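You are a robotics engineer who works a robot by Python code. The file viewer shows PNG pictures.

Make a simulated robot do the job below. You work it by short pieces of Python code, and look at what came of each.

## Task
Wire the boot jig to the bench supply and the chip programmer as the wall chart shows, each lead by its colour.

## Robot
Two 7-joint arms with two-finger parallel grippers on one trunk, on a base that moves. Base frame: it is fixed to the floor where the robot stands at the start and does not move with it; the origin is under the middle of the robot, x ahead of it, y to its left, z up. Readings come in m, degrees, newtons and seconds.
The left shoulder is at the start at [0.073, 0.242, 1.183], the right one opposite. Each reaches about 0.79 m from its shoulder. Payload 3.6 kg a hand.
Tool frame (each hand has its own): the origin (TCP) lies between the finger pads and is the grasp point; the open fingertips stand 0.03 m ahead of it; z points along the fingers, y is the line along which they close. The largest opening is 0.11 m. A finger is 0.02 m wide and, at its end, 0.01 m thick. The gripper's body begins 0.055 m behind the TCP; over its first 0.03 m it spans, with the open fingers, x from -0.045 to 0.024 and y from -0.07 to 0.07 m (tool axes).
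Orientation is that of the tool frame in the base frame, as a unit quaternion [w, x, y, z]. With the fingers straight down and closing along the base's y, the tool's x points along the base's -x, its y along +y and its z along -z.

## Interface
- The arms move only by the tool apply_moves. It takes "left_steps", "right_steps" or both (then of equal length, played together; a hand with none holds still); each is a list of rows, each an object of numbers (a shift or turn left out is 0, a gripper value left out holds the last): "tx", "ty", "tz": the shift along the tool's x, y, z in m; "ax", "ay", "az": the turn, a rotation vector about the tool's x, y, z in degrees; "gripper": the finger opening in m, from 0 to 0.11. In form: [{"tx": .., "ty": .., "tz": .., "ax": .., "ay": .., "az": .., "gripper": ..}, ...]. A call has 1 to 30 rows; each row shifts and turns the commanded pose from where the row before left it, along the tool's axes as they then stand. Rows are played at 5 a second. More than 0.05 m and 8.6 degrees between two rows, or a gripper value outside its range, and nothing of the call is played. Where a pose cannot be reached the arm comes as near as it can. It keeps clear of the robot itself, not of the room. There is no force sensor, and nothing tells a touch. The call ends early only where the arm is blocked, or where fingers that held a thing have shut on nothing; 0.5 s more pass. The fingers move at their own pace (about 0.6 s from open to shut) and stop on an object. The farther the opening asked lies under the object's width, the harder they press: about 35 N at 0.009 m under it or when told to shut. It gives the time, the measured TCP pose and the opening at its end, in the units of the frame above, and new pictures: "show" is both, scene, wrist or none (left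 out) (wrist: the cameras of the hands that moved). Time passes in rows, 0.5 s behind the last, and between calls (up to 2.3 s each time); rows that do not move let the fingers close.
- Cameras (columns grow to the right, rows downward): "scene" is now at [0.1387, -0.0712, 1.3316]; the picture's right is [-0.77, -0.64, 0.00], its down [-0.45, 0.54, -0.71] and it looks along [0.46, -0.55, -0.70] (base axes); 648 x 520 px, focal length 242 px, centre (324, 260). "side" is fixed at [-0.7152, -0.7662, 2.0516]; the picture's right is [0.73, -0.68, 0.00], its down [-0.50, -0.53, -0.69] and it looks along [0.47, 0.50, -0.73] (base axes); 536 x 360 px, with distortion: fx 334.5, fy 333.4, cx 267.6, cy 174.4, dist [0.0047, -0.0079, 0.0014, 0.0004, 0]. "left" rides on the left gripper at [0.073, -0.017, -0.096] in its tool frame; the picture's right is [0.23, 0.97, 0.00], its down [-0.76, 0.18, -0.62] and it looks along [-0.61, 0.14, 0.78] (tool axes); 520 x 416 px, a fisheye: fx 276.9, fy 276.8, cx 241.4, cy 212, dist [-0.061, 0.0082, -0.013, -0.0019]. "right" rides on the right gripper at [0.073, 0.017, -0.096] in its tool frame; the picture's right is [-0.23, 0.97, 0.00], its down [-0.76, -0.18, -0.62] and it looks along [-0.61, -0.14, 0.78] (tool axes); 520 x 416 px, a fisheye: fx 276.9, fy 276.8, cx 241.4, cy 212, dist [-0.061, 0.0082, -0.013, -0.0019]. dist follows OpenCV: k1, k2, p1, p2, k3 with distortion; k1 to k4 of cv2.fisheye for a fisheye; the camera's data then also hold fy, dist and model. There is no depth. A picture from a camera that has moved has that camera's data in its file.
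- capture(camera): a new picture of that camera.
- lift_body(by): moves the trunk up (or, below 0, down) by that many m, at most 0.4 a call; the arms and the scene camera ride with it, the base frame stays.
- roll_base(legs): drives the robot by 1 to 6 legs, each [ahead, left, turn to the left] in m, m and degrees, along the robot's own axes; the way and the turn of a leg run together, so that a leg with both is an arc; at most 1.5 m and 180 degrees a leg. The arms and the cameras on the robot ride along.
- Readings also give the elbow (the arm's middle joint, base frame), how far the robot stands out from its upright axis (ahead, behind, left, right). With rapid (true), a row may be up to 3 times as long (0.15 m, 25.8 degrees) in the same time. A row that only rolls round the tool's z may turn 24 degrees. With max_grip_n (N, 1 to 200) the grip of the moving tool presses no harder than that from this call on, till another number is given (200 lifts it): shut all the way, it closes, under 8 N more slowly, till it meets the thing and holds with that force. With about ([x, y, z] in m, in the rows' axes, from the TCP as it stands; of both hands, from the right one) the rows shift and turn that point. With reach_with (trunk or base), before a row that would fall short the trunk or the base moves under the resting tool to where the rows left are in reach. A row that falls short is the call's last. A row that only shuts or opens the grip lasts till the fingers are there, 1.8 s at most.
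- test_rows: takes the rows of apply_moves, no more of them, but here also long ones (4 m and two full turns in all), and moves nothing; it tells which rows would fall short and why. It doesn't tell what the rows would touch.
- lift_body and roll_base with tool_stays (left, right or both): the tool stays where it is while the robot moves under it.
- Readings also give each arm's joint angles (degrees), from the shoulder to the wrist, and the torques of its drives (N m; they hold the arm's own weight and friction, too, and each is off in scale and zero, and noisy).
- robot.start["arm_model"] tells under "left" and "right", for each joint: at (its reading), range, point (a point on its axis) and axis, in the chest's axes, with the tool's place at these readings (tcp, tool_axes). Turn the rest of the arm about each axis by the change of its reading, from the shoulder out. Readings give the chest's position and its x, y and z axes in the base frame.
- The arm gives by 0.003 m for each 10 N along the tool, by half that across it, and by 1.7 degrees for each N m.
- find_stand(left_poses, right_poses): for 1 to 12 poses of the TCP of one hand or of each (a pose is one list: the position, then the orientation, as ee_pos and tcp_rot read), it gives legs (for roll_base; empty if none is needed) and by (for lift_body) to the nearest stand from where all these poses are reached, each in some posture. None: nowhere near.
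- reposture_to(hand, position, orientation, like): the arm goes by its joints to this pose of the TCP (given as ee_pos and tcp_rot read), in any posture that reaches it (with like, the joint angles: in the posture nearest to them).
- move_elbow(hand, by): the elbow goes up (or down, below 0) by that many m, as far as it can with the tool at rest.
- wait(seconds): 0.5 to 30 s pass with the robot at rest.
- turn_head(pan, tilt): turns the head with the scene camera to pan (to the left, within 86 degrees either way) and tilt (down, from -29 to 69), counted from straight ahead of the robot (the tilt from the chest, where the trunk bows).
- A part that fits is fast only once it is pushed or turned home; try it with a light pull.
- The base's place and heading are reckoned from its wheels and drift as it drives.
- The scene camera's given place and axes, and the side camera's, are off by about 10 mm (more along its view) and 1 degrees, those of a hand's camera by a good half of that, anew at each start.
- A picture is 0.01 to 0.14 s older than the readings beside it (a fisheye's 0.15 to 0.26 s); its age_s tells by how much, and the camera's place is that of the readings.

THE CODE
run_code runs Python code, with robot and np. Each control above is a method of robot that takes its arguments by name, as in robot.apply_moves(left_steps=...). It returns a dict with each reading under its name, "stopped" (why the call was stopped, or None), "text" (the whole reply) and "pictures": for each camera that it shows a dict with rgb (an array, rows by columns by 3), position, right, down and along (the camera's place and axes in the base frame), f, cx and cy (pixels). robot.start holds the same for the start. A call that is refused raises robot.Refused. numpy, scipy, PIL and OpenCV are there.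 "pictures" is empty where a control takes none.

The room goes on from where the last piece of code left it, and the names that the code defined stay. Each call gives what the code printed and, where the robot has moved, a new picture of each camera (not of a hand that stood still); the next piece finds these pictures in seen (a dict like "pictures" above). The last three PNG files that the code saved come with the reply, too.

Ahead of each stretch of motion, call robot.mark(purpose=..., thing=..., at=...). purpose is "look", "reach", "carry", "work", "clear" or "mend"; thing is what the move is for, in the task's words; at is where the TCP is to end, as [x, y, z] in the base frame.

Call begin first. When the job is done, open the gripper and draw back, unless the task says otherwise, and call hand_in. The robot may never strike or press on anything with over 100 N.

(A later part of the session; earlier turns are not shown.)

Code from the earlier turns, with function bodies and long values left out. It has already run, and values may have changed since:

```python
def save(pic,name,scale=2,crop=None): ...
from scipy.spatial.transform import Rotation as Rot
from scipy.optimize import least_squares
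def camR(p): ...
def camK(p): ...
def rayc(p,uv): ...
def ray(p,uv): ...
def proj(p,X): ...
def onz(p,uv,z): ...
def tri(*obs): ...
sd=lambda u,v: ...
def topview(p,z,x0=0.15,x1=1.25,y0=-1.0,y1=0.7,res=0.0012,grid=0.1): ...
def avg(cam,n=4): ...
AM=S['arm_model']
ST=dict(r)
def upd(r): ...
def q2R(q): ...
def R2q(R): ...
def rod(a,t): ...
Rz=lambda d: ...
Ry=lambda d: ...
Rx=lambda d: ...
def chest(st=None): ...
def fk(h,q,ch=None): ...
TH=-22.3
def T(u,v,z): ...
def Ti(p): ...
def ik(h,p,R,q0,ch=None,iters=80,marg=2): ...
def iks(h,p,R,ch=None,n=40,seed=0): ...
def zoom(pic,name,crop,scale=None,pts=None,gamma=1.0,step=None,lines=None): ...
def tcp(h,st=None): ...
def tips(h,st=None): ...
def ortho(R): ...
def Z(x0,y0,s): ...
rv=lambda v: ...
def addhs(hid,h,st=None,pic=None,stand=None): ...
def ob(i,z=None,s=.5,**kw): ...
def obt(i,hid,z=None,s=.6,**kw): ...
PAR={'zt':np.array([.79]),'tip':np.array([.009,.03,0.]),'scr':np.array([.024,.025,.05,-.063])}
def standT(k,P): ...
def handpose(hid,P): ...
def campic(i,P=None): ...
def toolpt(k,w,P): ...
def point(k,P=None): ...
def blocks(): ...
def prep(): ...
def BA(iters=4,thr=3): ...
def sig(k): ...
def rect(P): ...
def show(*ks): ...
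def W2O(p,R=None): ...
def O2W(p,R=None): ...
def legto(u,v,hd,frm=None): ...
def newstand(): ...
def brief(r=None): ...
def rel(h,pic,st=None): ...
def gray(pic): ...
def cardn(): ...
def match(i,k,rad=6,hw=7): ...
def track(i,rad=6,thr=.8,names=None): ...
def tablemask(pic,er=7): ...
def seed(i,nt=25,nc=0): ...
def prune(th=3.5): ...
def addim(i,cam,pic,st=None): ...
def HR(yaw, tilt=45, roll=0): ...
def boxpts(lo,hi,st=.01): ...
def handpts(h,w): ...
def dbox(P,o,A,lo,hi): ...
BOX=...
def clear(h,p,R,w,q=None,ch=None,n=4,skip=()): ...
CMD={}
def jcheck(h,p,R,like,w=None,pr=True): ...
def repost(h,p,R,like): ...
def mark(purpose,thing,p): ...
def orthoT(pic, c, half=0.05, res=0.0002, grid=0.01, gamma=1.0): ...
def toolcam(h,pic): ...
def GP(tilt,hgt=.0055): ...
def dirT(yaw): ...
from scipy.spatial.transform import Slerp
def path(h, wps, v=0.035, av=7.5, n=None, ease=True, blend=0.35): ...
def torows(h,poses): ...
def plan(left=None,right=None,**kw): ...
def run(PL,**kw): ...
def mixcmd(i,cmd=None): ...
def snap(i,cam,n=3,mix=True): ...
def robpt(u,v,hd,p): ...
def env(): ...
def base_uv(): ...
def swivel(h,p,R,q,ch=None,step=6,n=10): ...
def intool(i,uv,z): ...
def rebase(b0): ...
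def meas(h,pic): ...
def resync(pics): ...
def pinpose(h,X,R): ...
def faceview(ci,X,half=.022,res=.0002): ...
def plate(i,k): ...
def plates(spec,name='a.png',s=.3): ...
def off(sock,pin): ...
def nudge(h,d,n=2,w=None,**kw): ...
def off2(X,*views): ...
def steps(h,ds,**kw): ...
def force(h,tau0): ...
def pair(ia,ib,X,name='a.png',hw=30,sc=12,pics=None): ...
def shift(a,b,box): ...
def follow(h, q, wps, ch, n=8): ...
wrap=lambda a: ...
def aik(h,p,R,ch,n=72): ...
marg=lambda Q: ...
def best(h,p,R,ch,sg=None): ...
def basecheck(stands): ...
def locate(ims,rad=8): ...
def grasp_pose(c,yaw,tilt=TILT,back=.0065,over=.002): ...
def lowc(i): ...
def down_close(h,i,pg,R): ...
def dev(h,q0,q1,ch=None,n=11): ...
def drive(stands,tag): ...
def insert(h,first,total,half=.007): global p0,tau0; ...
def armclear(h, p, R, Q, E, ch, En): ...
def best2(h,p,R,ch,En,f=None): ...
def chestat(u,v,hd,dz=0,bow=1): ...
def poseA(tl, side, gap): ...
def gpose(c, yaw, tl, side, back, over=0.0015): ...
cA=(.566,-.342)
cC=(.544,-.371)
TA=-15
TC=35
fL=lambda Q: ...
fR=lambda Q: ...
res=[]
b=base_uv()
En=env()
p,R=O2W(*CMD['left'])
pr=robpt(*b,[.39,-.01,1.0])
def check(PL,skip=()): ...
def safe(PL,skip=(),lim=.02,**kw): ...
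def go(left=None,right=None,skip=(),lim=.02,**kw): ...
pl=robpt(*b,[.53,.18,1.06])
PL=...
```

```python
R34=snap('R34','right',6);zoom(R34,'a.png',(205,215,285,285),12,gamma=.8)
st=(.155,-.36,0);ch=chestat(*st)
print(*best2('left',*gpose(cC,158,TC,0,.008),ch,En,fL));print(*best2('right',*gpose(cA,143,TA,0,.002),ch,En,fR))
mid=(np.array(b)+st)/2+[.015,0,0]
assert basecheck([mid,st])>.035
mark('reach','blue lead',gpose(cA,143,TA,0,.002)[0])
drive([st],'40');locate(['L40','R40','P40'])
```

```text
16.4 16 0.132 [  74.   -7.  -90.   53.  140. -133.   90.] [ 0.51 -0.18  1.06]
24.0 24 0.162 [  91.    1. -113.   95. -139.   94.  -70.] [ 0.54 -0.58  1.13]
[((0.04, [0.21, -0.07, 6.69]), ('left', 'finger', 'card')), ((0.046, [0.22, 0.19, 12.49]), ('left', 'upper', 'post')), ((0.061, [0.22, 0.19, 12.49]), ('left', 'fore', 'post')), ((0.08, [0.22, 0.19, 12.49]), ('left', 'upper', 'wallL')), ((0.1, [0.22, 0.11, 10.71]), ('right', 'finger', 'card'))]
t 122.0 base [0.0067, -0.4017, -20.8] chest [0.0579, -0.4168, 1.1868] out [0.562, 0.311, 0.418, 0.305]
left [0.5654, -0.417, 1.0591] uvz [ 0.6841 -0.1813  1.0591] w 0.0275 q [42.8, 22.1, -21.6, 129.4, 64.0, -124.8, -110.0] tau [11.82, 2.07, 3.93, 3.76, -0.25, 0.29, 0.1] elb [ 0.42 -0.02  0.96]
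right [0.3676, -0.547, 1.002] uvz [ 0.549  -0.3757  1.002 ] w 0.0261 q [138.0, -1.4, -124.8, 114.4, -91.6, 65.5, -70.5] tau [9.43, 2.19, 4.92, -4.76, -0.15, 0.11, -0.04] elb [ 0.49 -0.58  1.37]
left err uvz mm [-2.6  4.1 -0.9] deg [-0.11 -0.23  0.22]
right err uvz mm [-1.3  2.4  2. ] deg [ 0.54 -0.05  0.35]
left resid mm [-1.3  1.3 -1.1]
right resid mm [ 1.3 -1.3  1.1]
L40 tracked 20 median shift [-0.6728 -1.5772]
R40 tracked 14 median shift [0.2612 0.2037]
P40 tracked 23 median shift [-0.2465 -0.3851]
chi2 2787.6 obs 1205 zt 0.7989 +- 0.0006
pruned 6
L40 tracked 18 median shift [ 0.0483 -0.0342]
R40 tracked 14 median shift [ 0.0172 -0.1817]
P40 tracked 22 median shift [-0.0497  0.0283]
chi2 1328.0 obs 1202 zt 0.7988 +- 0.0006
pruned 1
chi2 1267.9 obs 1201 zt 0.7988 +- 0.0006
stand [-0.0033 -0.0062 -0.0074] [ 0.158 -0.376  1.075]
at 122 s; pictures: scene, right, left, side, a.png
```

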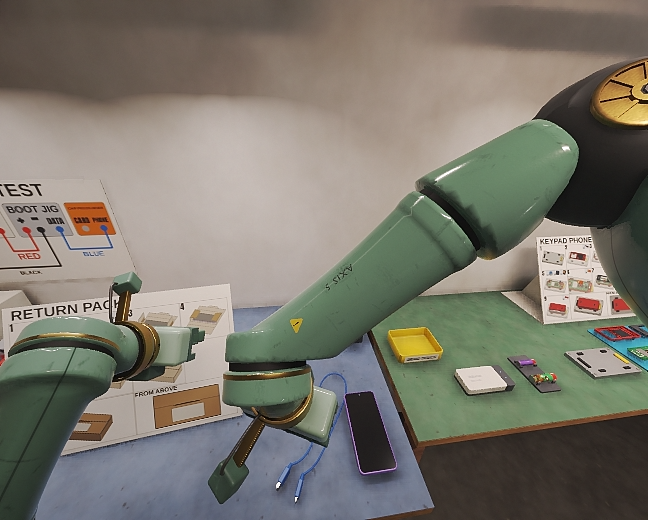

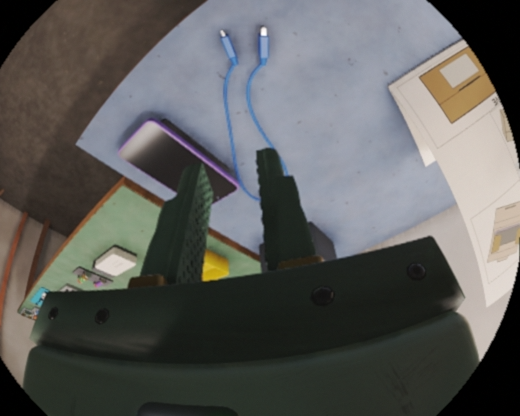

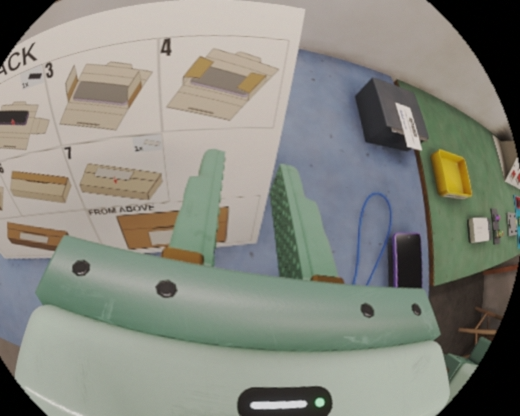

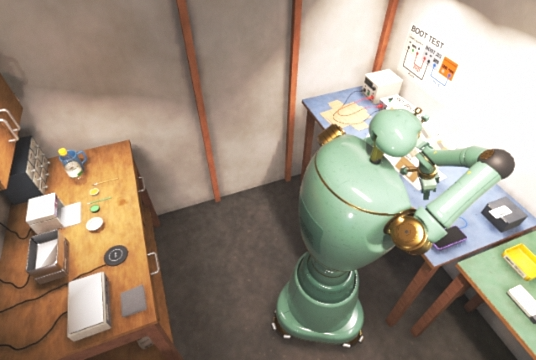

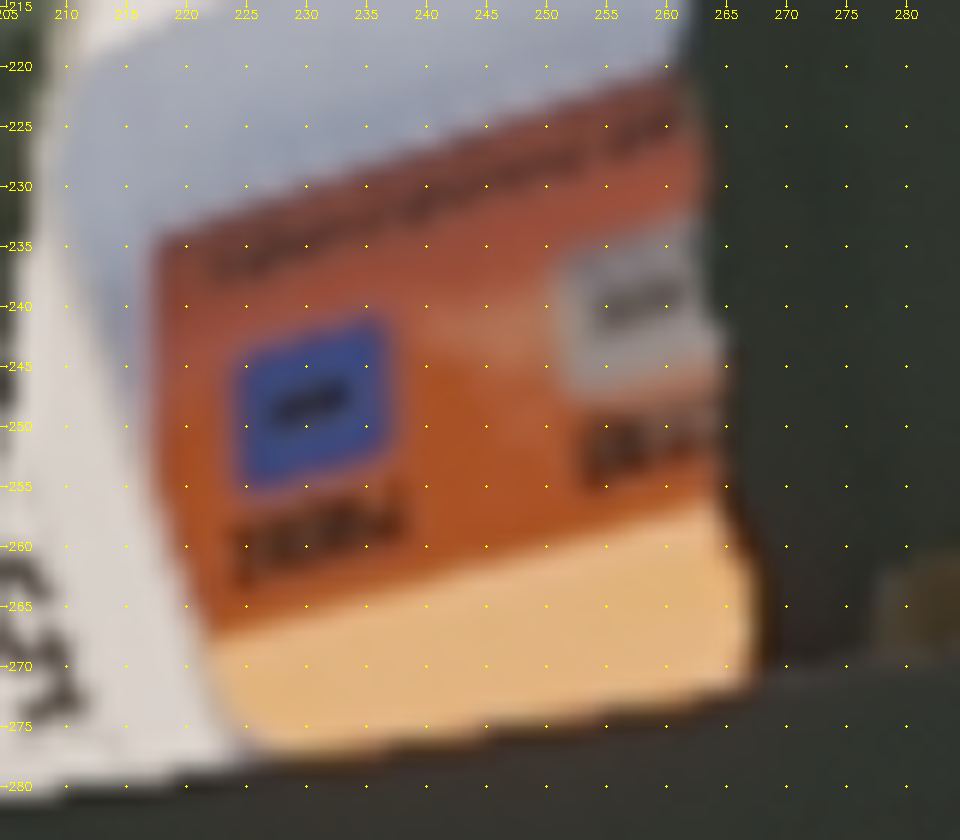

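```python
pg,R=gpose(cA,143,TA,0,.002)
rt=lambda yaw:dirT(yaw-90)   # the plug's right
go(right=[(pg+[0,0,.03]+.010*rt(143),R,.036)],v=.03)
R41=snap('R41','right',5);locate(['R41'],6);seed('R41',10);print(Ti(handpose('R41',PAR)[0]-O2W(CMD['right'][0])))
zoom(R41,'a.png',(150,70,300,200),7)
```

```text
right 6 rows; q [ 117.  -16. -136.   94.  -99.   60.  -56.] err 0 [((0.031, 5), ('finger', 'table')), ((0.109, 5), ('body', 'table')), ((0.118, 5), ('cam', 'table')), ((0.12, 5), ('finger', 'card')), ((0.12, 5), ('finger', 'foot')), ((0.129, 5), ('body', 'card'))]
t 123.6 base [0.0068, -0.4015, -20.8] chest [0.0579, -0.4166, 1.1865] out [0.562, 0.311, 0.418, 0.303]
left [0.5654, -0.4168, 1.0593] uvz [ 0.6821 -0.182   1.0593] w 0.0275 q [42.8, 22.1, -21.5, 129.4, 64.1, -124.9, -110.0] tau [12.01, 2.05, 3.66, 3.97, -0.4, 0.43, 0.12] elb [ 0.41 -0.02  0.96]
right [0.4091, -0.5223, 0.8619] uvz [ 0.5763 -0.3381  0.8619] w 0.0359 q [109.4, -9.0, -127.4, 94.2, -111.9, 73.2, -60.4] tau [11.3, 1.03, 6.12, -2.16, -0.26, -0.04, 0.02] elb [ 0.53 -0.54  1.22]
right err uvz mm [ 1.2 -1.7  0.1] deg [ 0.36 -0.15 -0.47]
R41 tracked 6 median shift [-0.3572  0.8747]
chi2 1337.4 obs 1207 zt 0.7988 +- 0.0006
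pruned 1
R41 tracked 6 median shift [-0.0433 -0.0917]
chi2 1335.1 obs 1207 zt 0.7988 +- 0.0006
pruned 1
chi2 1302.2 obs 1206 zt 0.7988 +- 0.0006
stand [-0.0033 -0.0053 -0.008 ] [ 0.158 -0.375  1.044]
R41 seeded 10
[-0.0004 -0.0004  0.0006]
at 124 s; pictures: scene, right, side, a.png
```

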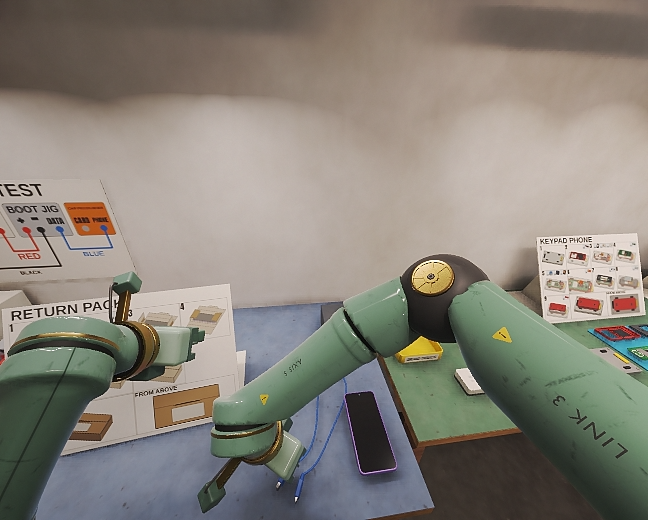

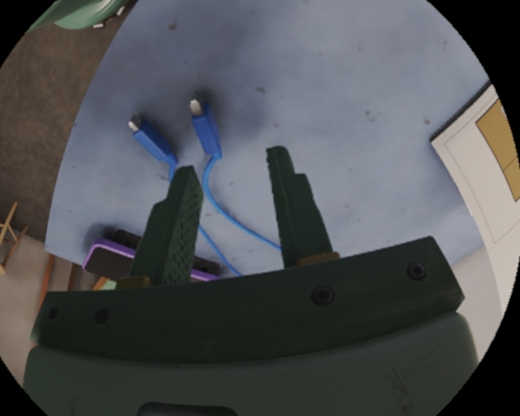

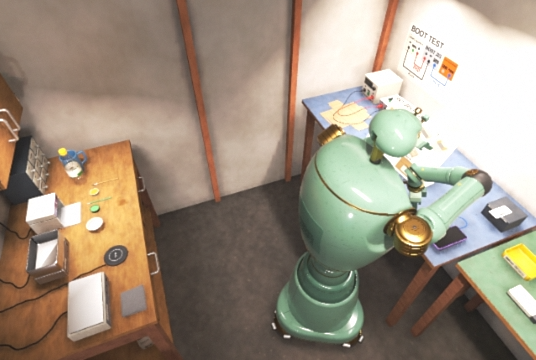

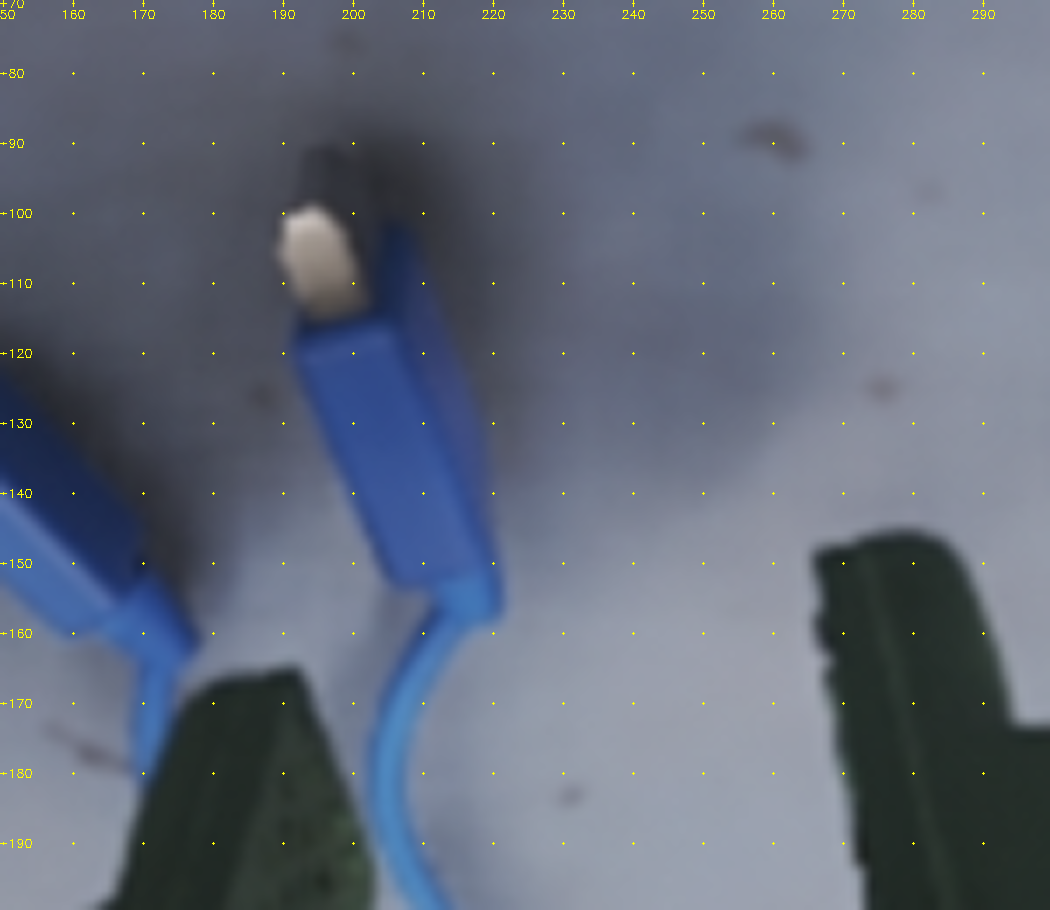

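```python
def plugpts(m,sg):
    # m: u,v,yaw,L,W,H ; sg: (front+1/rear-1, right+1/left-1, top 1/bottom 0)
    return T(m[0],m[1],PAR['zt'][0]+m[5]*sg[2])+dirT(m[2])*m[3]/2*sg[0]+rt(m[2])*m[4]/2*sg[1]
def fitplug(m0,obs,sd=(1,1,90,.003,.002,.003)):
    f=lambda m:np.r_[np.concatenate([proj(campic(i),plugpts(m,sg))[0]-uv for i,sg,uv in obs]),.5*(m-np.array(m0))/sd]
    s=least_squares(f,m0,x_scale=[.001,.001,1,.001,.001,.001]);print(s.x,'res',np.abs(s.fun[:-6]).max().round(1));return s.x
def pluglines(ci,m):
    L=[[(1,1,z),(1,-1,z),(-1,-1,z),(-1,1,z),(1,1,z)] for z in(0,1)]+[[(a,b_,0),(a,b_,1)] for a in(1,-1) for b_ in(1,-1)]
    return [proj(ci,[plugpts(m,s) for s in l]) for l in L]
for i in('R40','P40','P27'):track(i,3)
BA(2,99);prune();BA(2,4)
z=Z(150,70,7)
mA=fitplug([.566,-.342,143,.025,.0078,.016],[('R41',(1,-1,1),z(292,346)),('R41',(1,1,1),z(397,331)),('R41',(-1,-1,1),z(390,591)),('R41',(1,1,0),z(409,220))])
mC=np.array([.544,-.371,158,.024,.0065,.012])
ci=campic('R41');zoom(R41,'a.png',(120,80,235,180),9,gamma=.7,lines=pluglines(ci,mA)+pluglines(ci,mC))
ci=campic('P27');zoom(ci,'b.png',(275,460,320,512),14,lines=pluglines(ci,mA)+pluglines(ci,mC))
```

```text
R40 tracked 16 median shift [ 0.0759 -0.0118]
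P40 tracked 24 median shift [-0.0013 -0.0947]
P27 tracked 46 median shift [-0.0223  0.0067]
chi2 1441.7 obs 1227 zt 0.7987 +- 0.0006
pruned 5
chi2 1327.5 obs 1222 zt 0.7987 +- 0.0006
[  0.564   -0.3441 141.8759   0.0246   0.0078   0.0159] res 0.7
at 124 s; pictures: a.png, b.png
```

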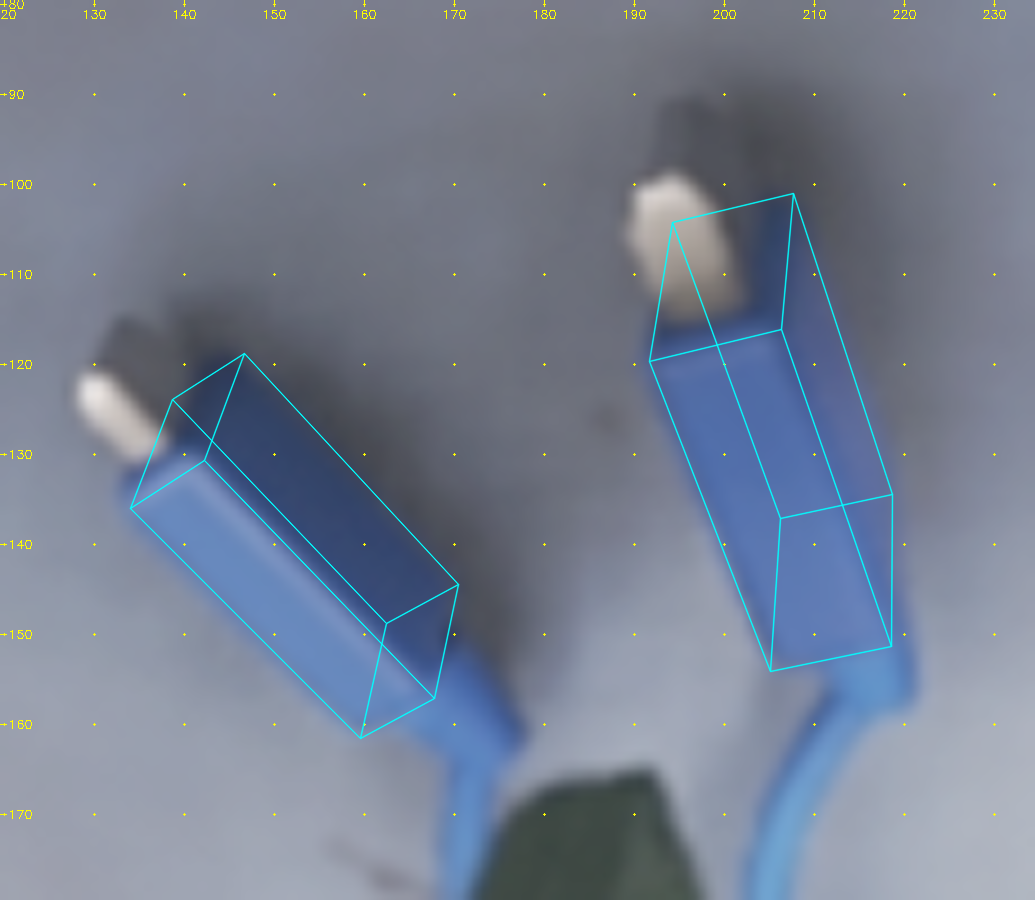

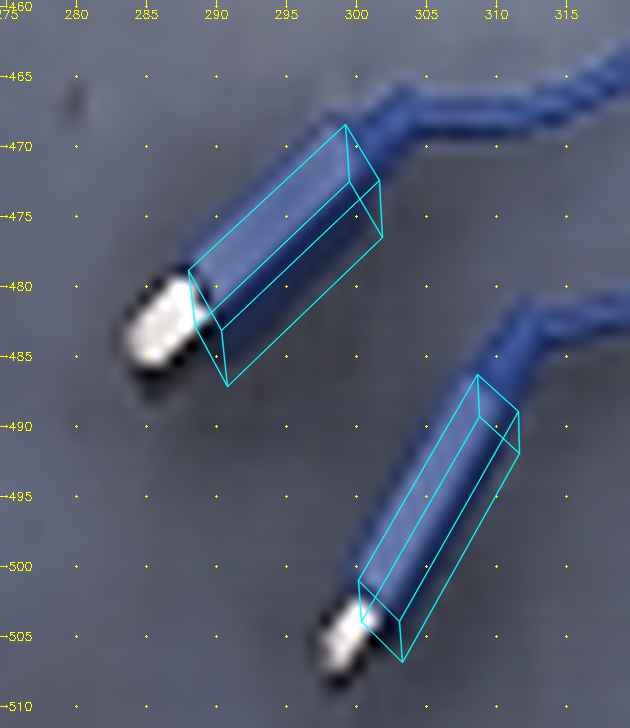

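```python
yA=mA[2];pg,R=gpose(mA[:2],yA,TA,0,.0015,over=0)
at=lambda lat,h:(*W2O(pg+lat*rt(yA)+[0,0,h],R),None)
mark('work','blue lead: tip its larger plug flat',pg+.024*rt(yA)+[0,0,.013])
PL={'right':[at(.0105,.025),at(.0105,.016),at(.0105,.010),at(.012,.009),at(.015,.0098),at(.018,.0112),at(.021,.0122),at(.024,.0125),at(.0255,.0125)]}
safe(PL)
R42=snap('R42','right',4);zoom(R42,'a.png',(150,90,300,220),7,gamma=.8)
```

```text
right 9 rows; q [ 106.  -11. -128.   89. -112.   73.  -60.] err 0 [((0.009, 3), ('finger', 'table')), ((0.087, 3), ('body', 'table')), ((0.096, 3), ('cam', 'table')), ((0.104, 8), ('finger', 'card')), ((0.104, 8), ('finger', 'foot')), ((0.11, 8), ('body', 'card'))]
t 125.8 base [0.0069, -0.4015, -20.8] chest [0.0584, -0.4153, 1.1862] out [0.561, 0.311, 0.418, 0.303]
left [0.5653, -0.4167, 1.0593] uvz [ 0.6815 -0.1819  1.0593] w 0.0275 q [42.6, 22.1, -21.6, 129.3, 63.8, -124.5, -110.2] tau [11.77, 1.25, 3.45, 4.17, -0.36, 0.3, 0.15] elb [ 0.41 -0.02  0.96]
right [0.4209, -0.5147, 0.8441] uvz [ 0.5841 -0.3267  0.8441] w 0.0359 q [104.1, -10.0, -126.3, 88.3, -115.0, 76.0, -62.4] tau [11.26, 0.07, 6.39, -1.85, -0.2, 0.01, 0.02] elb [ 0.54 -0.53  1.2 ]
right err uvz mm [ 1.7 -0.6  1.3] deg [ 0.4  -0.11 -0.2 ]
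at 126 s; pictures: scene, right, side, a.png
```

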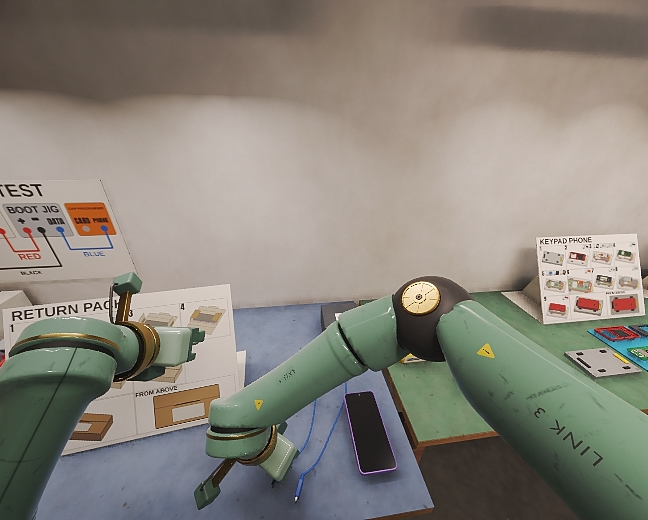

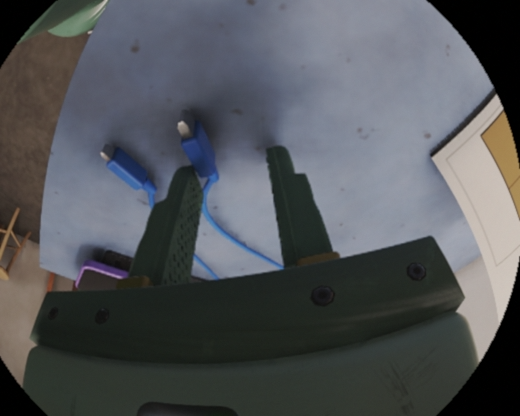

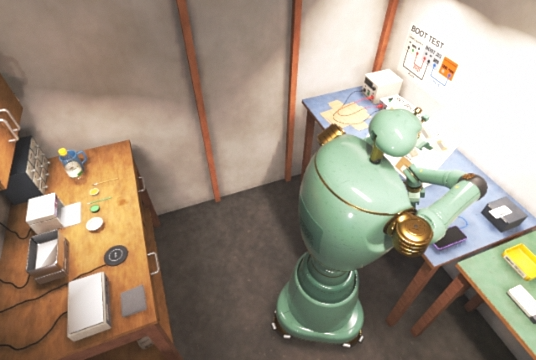

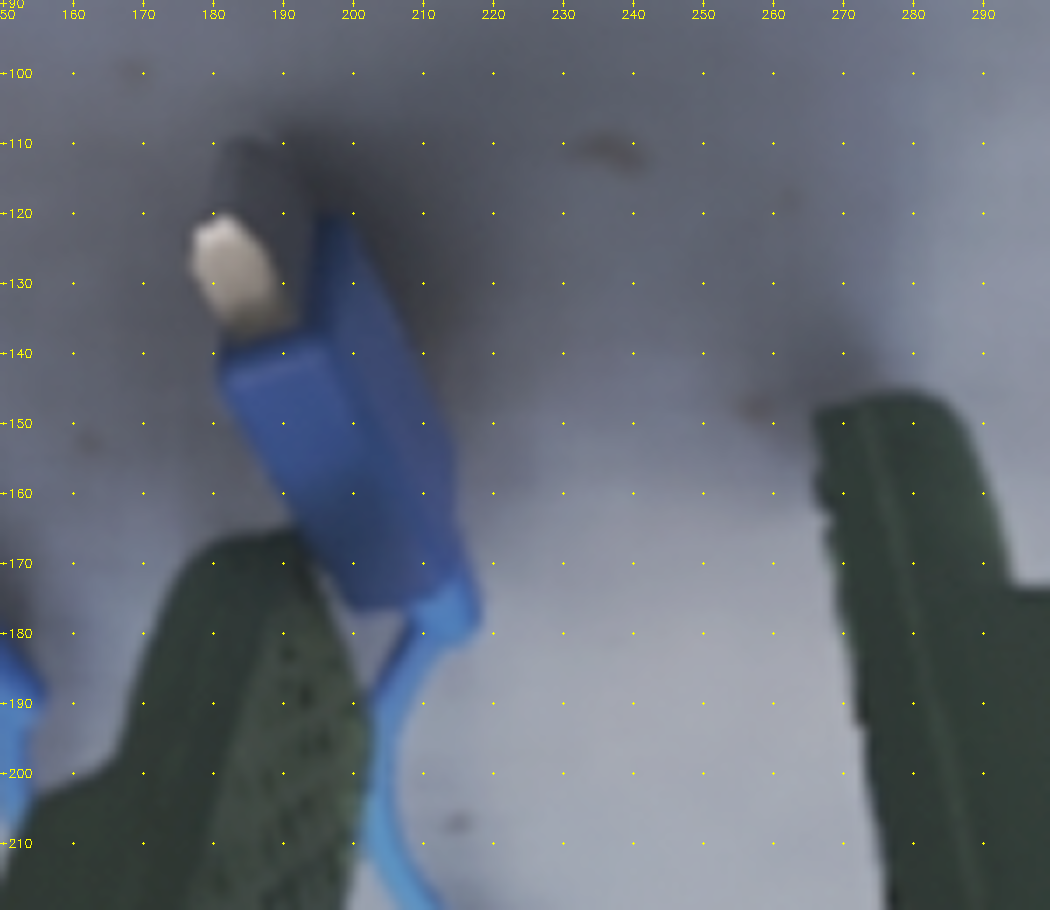

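```python
locate(['R42'],6);z=Z(150,90,7)
mA=fitplug([.570,-.336,146,.0248,.0078,.016],[('R42',(1,-1,1),z(218,378)),('R42',(1,1,1),z(327,347)),('R42',(-1,-1,1),z(352,617)),('R42',(1,1,0),z(340,210)),('R42',(-1,1,0),z(458,465))],sd=(1,1,90,.0005,.0005,.0005))
TG=12
def frame(a,up):
    a=a/np.linalg.norm(a);up=up-a*(up@a);up/=np.linalg.norm(up);return np.stack([a,np.cross(up,a),up],1)
# plug frame: origin at the centre of the body's front face, x toward the pin, z along the wide side, y along the thin side (the plug's left)
def giver(F,X,tg=TG,depth=.007,low=.006):
    R=F@Rz(180)@Ry(180-tg)@Rz(180);c=X+F@[-depth,0,-low+.02*np.sin(np.radians(tg))];return c-R@[.01,0,.03],R
def taker(F,X,tl,side,back,deep):
    # front fingertip corner 'back' behind the front face and 'deep' past the axis
    G=F@Rx(-90*side);R=G@Ry(180-tl)@Rz(180);return X+G@[-back,0,-deep]-R@[.01,0,.03],R
def onedge(m): return Rz(TH+m[2]),T(m[0],m[1],PAR['zt'][0]+m[5]/2)+dirT(m[2])*m[3]/2
ch=chest();b=base_uv()
for tg in(5,12,20,30):print(tg,*best2('left',*giver(*onedge(mA),tg),ch,En,fL),'|',*best2('left',*giver(*onedge(mC),tg),ch,En,fL))
res=[]
for u in(.56,.60,.64):
  for v in(-.42,-.36):
    for zz in(.92,.98):
      for yaw in(150,165,180,195):
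        for roll in(30,45,60):
          for pitch in(-20,0,20):
            F=Rz(TH+yaw)@Ry(pitch)@Rx(roll);X=T(u,v,zz)
            a=best2('left',*giver(F,X),ch,En,fL);c=best2('right',*taker(F,X,TA,1,.0155,.008),ch,En,lambda Q:fR(Q)&(Q[:,6]<60))
            res.append((min(a[0],c[0]),(u,v,zz,yaw,roll,pitch),a[3],c[3]))
for x in sorted(res,key=lambda a:-a[0])[:12]:print(*x)
```

```text
R42 tracked 12 median shift [ 0.2538 -0.6492]
chi2 1929.1 obs 1234 zt 0.7987 +- 0.0006
pruned 3
R42 tracked 9 median shift [ 0.0148 -0.1562]
chi2 1367.7 obs 1231 zt 0.7987 +- 0.0006
pruned 0
chi2 1367.7 obs 1231 zt 0.7987 +- 0.0006
stand [-0.0039 -0.0062 -0.0065] [ 0.158 -0.376  1.128]
[  0.5696  -0.3353 144.4644   0.0251   0.0079   0.0156] res 0.9
5 36.3 36 0.111 [  51.   18.  -67.  108.   89. -126.  -99.] [ 0.44 -0.05  0.97] | 36.6 37 0.118 [  56.   14.  -77.  107.   89. -123.  -77.] [ 0.46 -0.08  0.98]
12 30.6 31 0.101 [  34.   14.  -51.  113.   75. -133. -108.] [ 0.37 -0.07  0.91] | 31.2 31 0.094 [  42.   12.  -66.  113.   76. -132.  -80.] [ 0.41 -0.08  0.93]
20 25.2 25 0.125 [  18.    5.  -37.  119.   56. -129. -128.] [ 0.3  -0.11  0.88] | 26.1 26 0.132 [  21.    4.  -51.  118.   51. -132. -102.] [ 0.31 -0.13  0.88]
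30 20.3 20 0.135 [   7.    2.  -31.  124.   40. -112. -148.] [ 0.24 -0.13  0.87] | 21.5 22 0.15 [   6.   -1.  -43.  122.   25. -113. -127.] [ 0.23 -0.15  0.87]
43.9 (0.64, -0.36, 0.98, 180, 45, -20) [  58.   22.  -42.  100.  113. -103.  -77.] [  91.   33.  -90.   97.  -90.   57. -125.]
43.4 (0.64, -0.36, 0.92, 180, 45, -20) [ 54.  24. -47.  97. 108. -93. -88.] [  80.   32.  -85.   94.  -97.   57. -129.]
43.4 (0.64, -0.36, 0.98, 180, 30, -20) [  75.   23.  -61.   95.  120. -105.  -74.] [  61.   33.  -56.  101. -107.   65. -128.]
43.2 (0.64, -0.36, 0.92, 180, 60, -20) [ 42.  24. -37.  99. 107. -83. -98.] [  97.   24. -103.   89.  -90.   60. -129.]
41.2 (0.64, -0.42, 0.92, 165, 60, -20) [  58.   18.  -54.   83.  121.  -82. -111.] [  79.   37.  -79.  101. -118.   75. -116.]
40.5 (0.64, -0.36, 0.92, 165, 45, -20) [  59.   20.  -48.   86.  120. -104. -100.] [  69.   34.  -73.  103. -123.   61. -104.]
40.3 (0.64, -0.36, 0.98, 180, 60, -20) [ 44.  18. -28. 104. 109. -98. -84.] [ 100.   25.  -97.   91.  -92.   69. -129.]
40.2 (0.64, -0.42, 0.98, 165, 60, -20) [  63.   19.  -53.   87.  124.  -85. -102.] [  81.   37.  -72.  103. -119.   86. -117.]
39.5 (0.64, -0.36, 0.92, 165, 60, -20) [  47.   17.  -34.   86.  121. -103. -105.] [  86.   28.  -88.   97. -115.   69. -107.]
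39.0 (0.64, -0.36, 0.92, 180, 30, -20) [ 76.  25. -72.  93. 115. -89. -84.] [  63.   35.  -69.   96.  -96.   51. -133.]
38.8 (0.64, -0.36, 0.98, 165, 60, -20) [  52.   18.  -33.   91.  125. -106.  -95.] [  88.   28.  -81.   99. -115.   79. -108.]
38.3 (0.6, -0.36, 0.92, 180, 30, -20) [  56.   19.  -48.  103.  110. -116.  -69.] [  43.   30.  -46.  106. -120.   69. -132.]
at 126 s; pictures: none, as the robot has not moved
```

```python
import inspect
save(avg('scene'),'a.png',2);save(avg('right'),'b.png',2);save(avg('side'),'c.png',2.5)
brief()
```

```text
t 125.8 base [0.0069, -0.4015, -20.8] chest [0.0584, -0.4153, 1.1862] out [0.561, 0.311, 0.418, 0.303]
left [0.5653, -0.4167, 1.0593] uvz [ 0.6812 -0.1816  1.0593] w 0.0275 q [42.6, 22.1, -21.6, 129.3, 63.8, -124.5, -110.2] tau [11.77, 1.25, 3.45, 4.17, -0.36, 0.3, 0.15] elb [ 0.41 -0.02  0.96]
right [0.4209, -0.5147, 0.8441] uvz [ 0.5838 -0.3265  0.8441] w 0.0359 q [104.1, -10.0, -126.3, 88.3, -115.0, 76.0, -62.4] tau [11.26, 0.07, 6.39, -1.85, -0.2, 0.01, 0.02] elb [ 0.54 -0.53  1.2 ]
at 126 s; pictures: a.png, b.png, c.png
```

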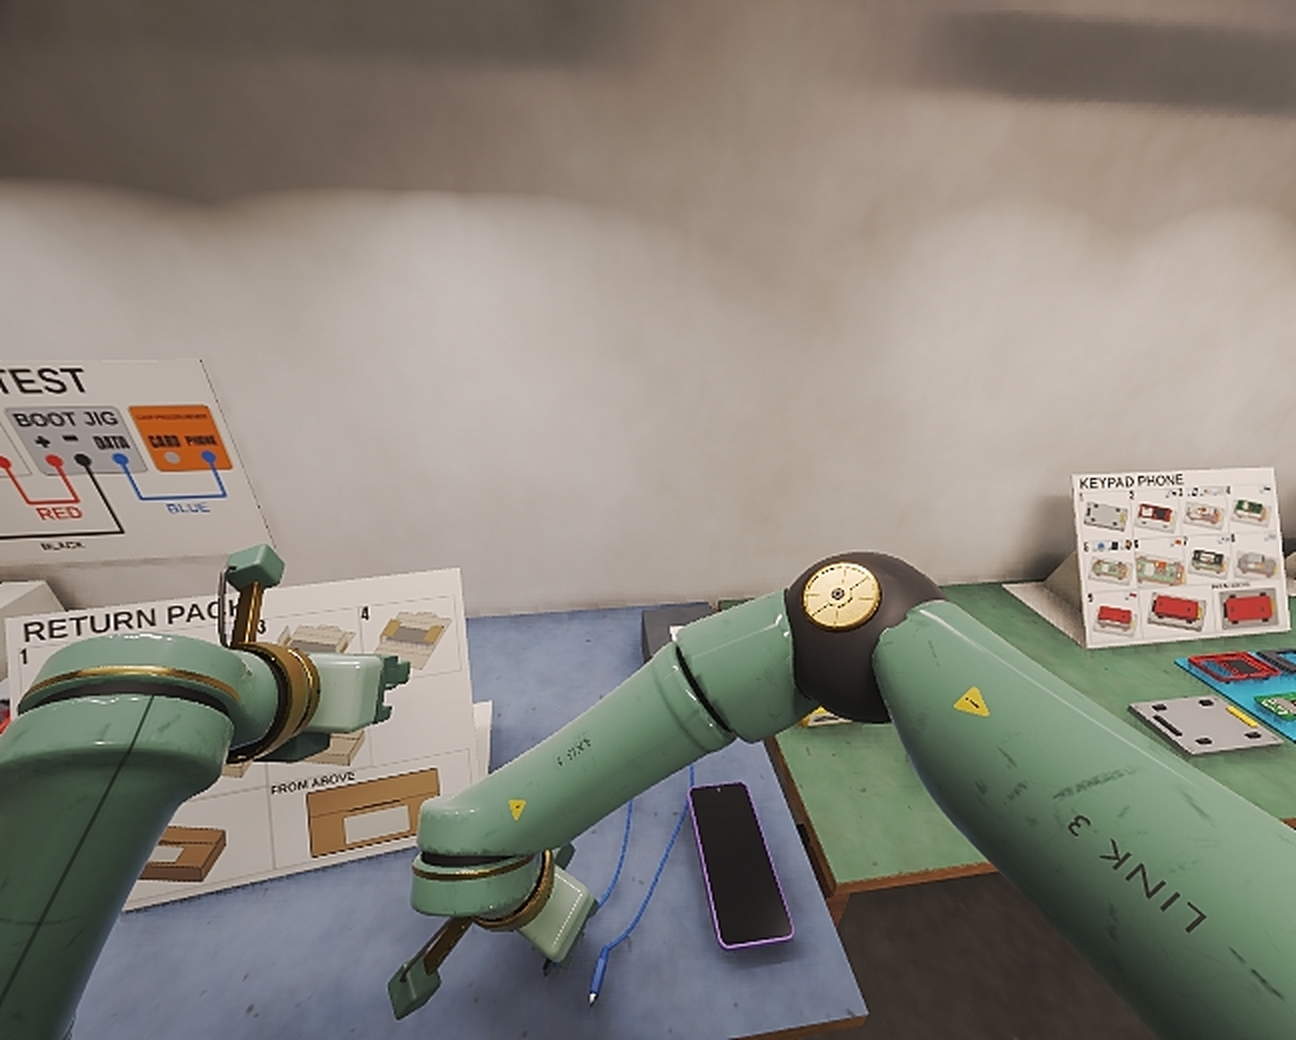

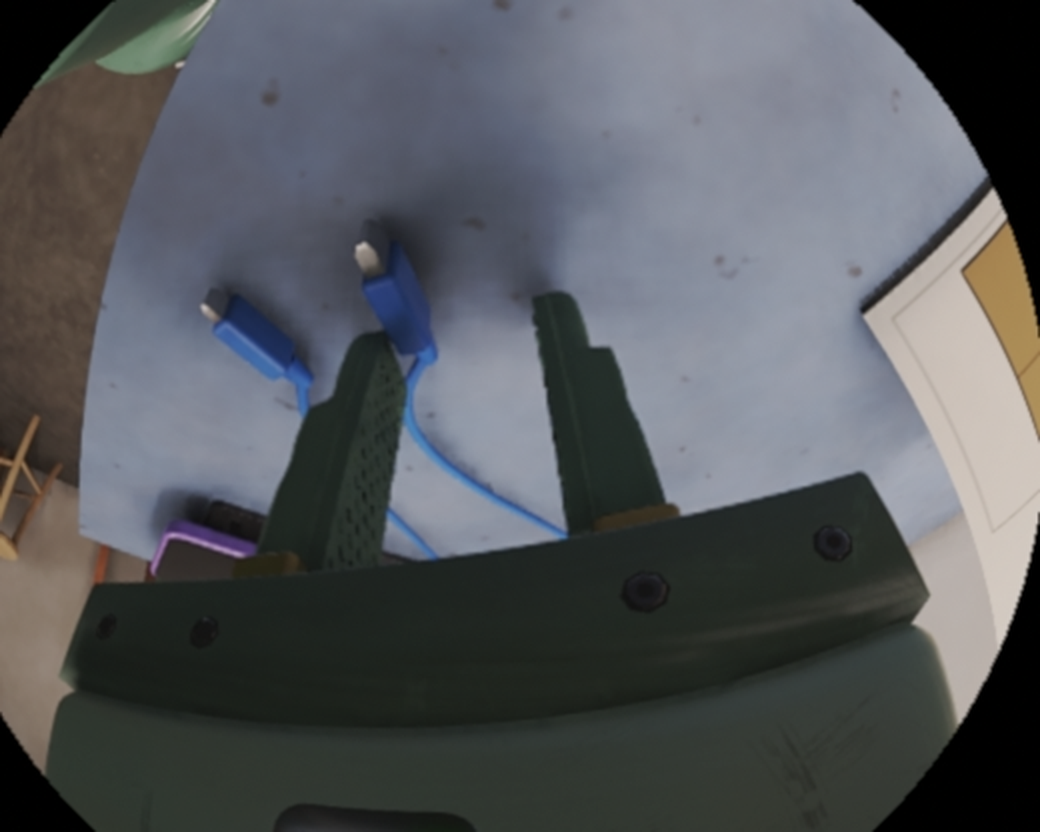

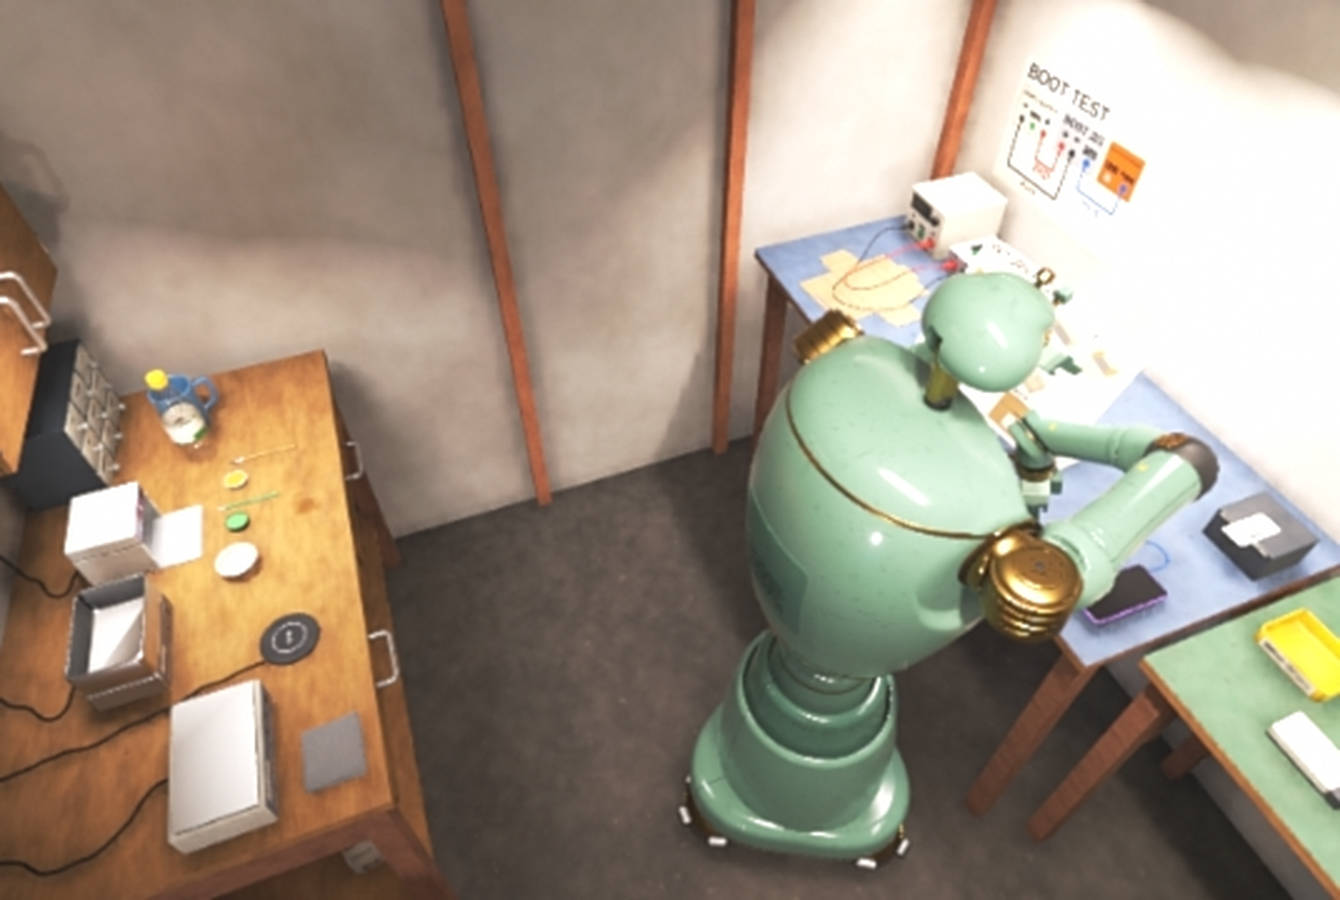

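```python
from scipy.spatial import cKDTree
def hh(pl,Rl,wl,pr,Rr,wr,n=3):
    A={k:P@Rl.T+pl for k,P in handpts('left',wl).items()};B={k:cKDTree(P@Rr.T+pr) for k,P in handpts('right',wr).items()}
    return sorted((round(float(t.query(P)[0].min()),4),a,b) for a,P in A.items() for b,t in B.items())[:n]
FH=Rz(TH+172)@Ry(-20)@Rx(45);XH=T(.63,-.37,.93)
gl=giver(FH,XH);tk=taker(FH,XH,TA,1,.0155,.008)
print('handover',Ti(gl[0]),Ti(tk[0]),hh(*gl,.008,*tk,.03),hh(*gl,.02,*tk,.016))
pg,Rg=giver(*onedge(mA));print('grasp',Ti(pg),(pg+Rg@[-.01,0,.03])[2]-PAR['zt'][0],(pg+Rg@[.01,0,.03])[2]-PAR['zt'][0],mA,mC)
for d in(.06,.1,.14):
    pw=tk[0]-d*tk[1][:,2];print(d,Ti(pw),hh(pg,Rg,.03,pw,tk[1],.03),hh(pg+[0,0,.03],Rg,.03,pw,tk[1],.03))
ch=chest()
pr0,Rr0=O2W(*CMD['right'])
print(follow('right',ST['right_joint angles'],[(pr0+[0,0,.03],Rr0),(tk[0]-.12*tk[1][:,2],tk[1])],ch))
print(follow('right',ST['right_joint angles'],[(pr0+[0,0,.03],Rr0),(tk[0]-.12*tk[1][:,2],tk[1]),tk],ch))
print(follow('left',ST['left_joint angles'],[(pg+[0,0,.03],Rg)],ch))
print(follow('left',ST['left_joint angles'],[(pg+[0,0,.03],Rg),gl],ch))
print(AM['left']['range'],AM['right']['range'])
```

```text
handover [ 0.6302 -0.3519  0.95  ] [ 0.6495 -0.3896  0.9397] [(0.006, 'finger', 'finger'), (0.024, 'body', 'body'), (0.042, 'body', 'cam')] [(0.003, 'finger', 'finger'), (0.024, 'body', 'body'), (0.042, 'body', 'cam')]
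grasp [ 0.552  -0.3227  0.8319] 0.001814489979516276 0.005972723795871437 [  0.5696  -0.3353 144.4644   0.0251   0.0079   0.0156] [  0.544   -0.371  158.       0.024    0.0065   0.012 ]
0.06 [ 0.6432 -0.4301  0.9835] [(0.0388, 'cam', 'finger'), (0.1014, 'wrist', 'finger'), (0.11, 'wrist', 'cam')] [(0.0319, 'cam', 'finger'), (0.0945, 'cam', 'body'), (0.0969, 'wrist', 'finger')]
0.1 [ 0.6391 -0.4571  1.0127] [(0.0745, 'cam', 'finger'), (0.1222, 'wrist', 'finger'), (0.1341, 'body', 'finger')] [(0.0575, 'cam', 'finger'), (0.1161, 'wrist', 'finger'), (0.1278, 'body', 'finger')]
0.14 [ 0.6349 -0.4841  1.042 ] [(0.1131, 'cam', 'finger'), (0.1443, 'wrist', 'finger'), (0.1574, 'body', 'finger')] [(0.0938, 'cam', 'finger'), (0.1383, 'wrist', 'finger'), (0.1478, 'body', 'finger')]
(array([ 108.1326,   51.1698, -105.4315,  112.0772,  -78.638 ,   47.9087, -120.5715]), 0, 13, 47)
(array([  98.5496,   34.8719, -109.5203,  102.8121,  -86.9596,   34.1815, -108.0369]), 0, 13, 34)
(array([  34.2676,   10.9872,  -47.4269,  116.2538,   84.5202, -145.9104,  -99.7511]), 0, 14, 129)
(array([  44.4887,    5.1812,  -24.422 ,   94.252 ,  111.4854, -129.7889,  -80.4741]), 0, 14, 129)
[[-66.0, 170.0], [-23.0, 147.0], [-147.0, 147.0], [2.0, 144.0], [-164.0, 164.0], [-164.0, 164.0], [-172.0, 172.0]] [[-66.0, 170.0], [-23.0, 147.0], [-147.0, 147.0], [2.0, 144.0], [-164.0, 164.0], [-164.0, 164.0], [-172.0, 172.0]]
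at 126 s; pictures: none, as the robot has not moved
```

```python
def tst(left=None,right=None):
    kw={h+'_steps':torows(h,[(*W2O(w[0],w[1]),w[2] if len(w)>2 else None) for w in W]) for h,W in(('left',left),('right',right)) if W}
    try:return robot.test_rows(**kw)['text']
    except robot.Refused as e:return 'refused '+str(e)
pl0,Rl0=O2W(*CMD['left'])
pw=tk[0]-.10*tk[1][:,2]
print(tst(left=[(pl0,Rl0),(pl0,Rl0),(*gl,.008),gl],right=[(pr0+[0,0,.03],Rr0),(pw,tk[1],.03),(pw,tk[1]),tk]))
# control: a pose where the fingers would overlap
tk2=taker(FH,XH,TA,1,.0,.008)
print(tst(left=[(pl0,Rl0),(pl0,Rl0),(*gl,.008),gl],right=[(pr0+[0,0,.03],Rr0),(pw,tk[1],.03),(pw,tk[1]),tk2]))
tk2=taker(FH,XH,TA,1,.0155,.05)
print(tst(left=[(pl0,Rl0),(pl0,Rl0),(*gl,.008),(gl[0]+.04*gl[1][:,2],gl[1])],right=[(pr0+[0,0,.03],Rr0),(pw,tk[1],.03),(pw,tk[1]),tk2]))
```

```text
every row is in reach
every row is in reach
every row is in reach
at 126 s; pictures: scene, side
```

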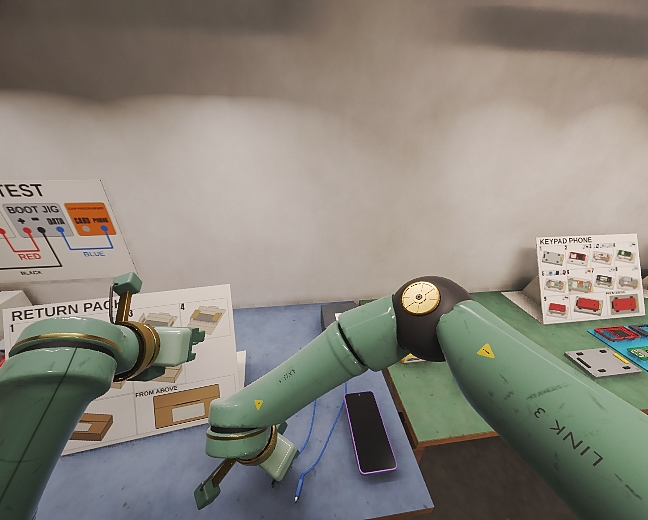

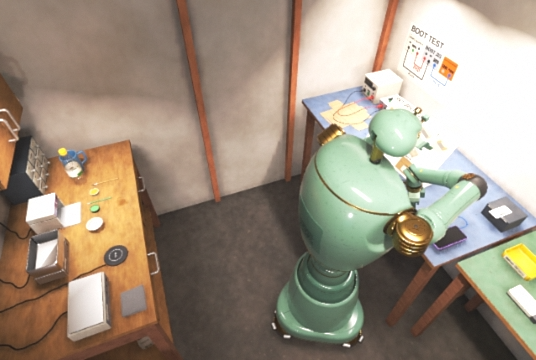

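```python
def both(PL,pr=True):
    n=len(next(iter(PL.values())));q={h:np.array(ST[h+'_joint angles']) for h in CMD};w={h:ST[h+'_width'] for h in CMD};res={}
    for i in range(n):
        parts={}
        for h in CMD:
            p,R,ww=PL[h][i] if h in PL else (*CMD[h],None)
            if ww is not None and ww>0:w[h]=ww
            q[h],e=ik(h,p,R,q[h]);d={k:(P@R.T+p,0) for k,P in handpts(h,w[h]).items()};pts=fk(h,q[h])[2]
            d['fore']=(np.linspace(pts[3],pts[5],20),.06);parts[h]=d
        for b,(Q,rb) in parts['right'].items():
            t=cKDTree(Q)
            for a,(P,ra) in parts['left'].items():
                d=round(float(t.query(P)[0].min()-ra-rb),4)
                if d<res.get((a,b),(9,))[0]:res[(a,b)]=(d,i)
    out=sorted((v,k) for k,v in res.items())
    if pr:print('hand-hand',out[:5])
    return out[0][0][0]
pw=tk[0]-.09*tk[1][:,2]
up=pr0+[0,0,.035]+.003*rt(142)
PR=path('right',[(up,Rr0),(pw,tk[1],.032)])
Rm=Slerp([0,1],Rot.from_matrix([Rl0,Rg]))(.75).as_matrix()
PLl=path('left',[(pg+T(.01,.03,.11),Rm),(pg+[0,0,.028],Rg)])
print(len(PR),len(PLl))
def join(Lp,Rp,dl=0,dr=0):
    o={}
    for h,P,d in(('left',Lp,dl),('right',Rp,dr)):o[h]=[(*CMD[h],None)]*d+list(P)
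    n=max(map(len,o.values()))
    return {h:P+[(*P[-1][:2],None)]*(n-len(P)) for h,P in o.items()}
for dl in(2,4,6):
    PL=join(PLl,PR,dl);print(dl);check(PL);both(PL)
```

```text
10 10
2
left 12 rows; q [  32.    9.  -45.  116.   83. -148. -101.] err 0 [((0.03, 11), ('finger', 'table')), ((0.093, 0), ('finger', 'card')), ((0.097, 9), ('upper', 'table')), ((0.106, 11), ('body', 'table')), ((0.112, 9), ('fore', 'table')), ((0.133, 10), ('finger', 'foot'))]
right 12 rows; q [ 105.   47. -105.  111.  -82.   45. -117.] err 0 [((0.028, 0), ('finger', 'table')), ((0.106, 0), ('body', 'table')), ((0.106, 0), ('finger', 'card')), ((0.106, 0), ('finger', 'foot')), ((0.115, 0), ('cam', 'table')), ((0.116, 0), ('body', 'card'))]
hand-hand [((0.0253, 0), ('body', 'fore')), ((0.0315, 0), ('body', 'wrist')), ((0.0498, 11), ('cam', 'finger')), ((0.0556, 4), ('body', 'cam')), ((0.0565, 1), ('wrist', 'fore'))]
4
left 14 rows; q [  32.    9.  -45.  116.   83. -148. -101.] err 0 [((0.03, 13), ('finger', 'table')), ((0.093, 0), ('finger', 'card')), ((0.097, 11), ('upper', 'table')), ((0.106, 13), ('body', 'table')), ((0.112, 11), ('fore', 'table')), ((0.133, 12), ('finger', 'foot'))]
right 14 rows; q [ 105.   47. -105.  111.  -82.   45. -117.] err 0 [((0.028, 0), ('finger', 'table')), ((0.106, 0), ('body', 'table')), ((0.106, 0), ('finger', 'card')), ((0.106, 0), ('finger', 'foot')), ((0.115, 0), ('cam', 'table')), ((0.116, 0), ('body', 'card'))]
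hand-hand [((0.0253, 0), ('body', 'fore')), ((0.0315, 0), ('body', 'wrist')), ((0.0498, 13), ('cam', 'finger')), ((0.0565, 1), ('wrist', 'fore')), ((0.0633, 0), ('wrist', 'wrist'))]
6
left 16 rows; q [  32.    9.  -45.  116.   83. -148. -101.] err 0 [((0.03, 15), ('finger', 'table')), ((0.093, 0), ('finger', 'card')), ((0.097, 13), ('upper', 'table')), ((0.106, 15), ('body', 'table')), ((0.112, 13), ('fore', 'table')), ((0.133, 14), ('finger', 'foot'))]
right 16 rows; q [ 105.   47. -105.  111.  -82.   45. -117.] err 0 [((0.028, 0), ('finger', 'table')), ((0.106, 0), ('body', 'table')), ((0.106, 0), ('finger', 'card')), ((0.106, 0), ('finger', 'foot')), ((0.115, 0), ('cam', 'table')), ((0.116, 0), ('body', 'card'))]
hand-hand [((0.0253, 0), ('body', 'fore')), ((0.0315, 0), ('body', 'wrist')), ((0.0498, 15), ('cam', 'finger')), ((0.0565, 1), ('wrist', 'fore')), ((0.0633, 0), ('wrist', 'wrist'))]
at 126 s; pictures: none, as the robot has not moved
```

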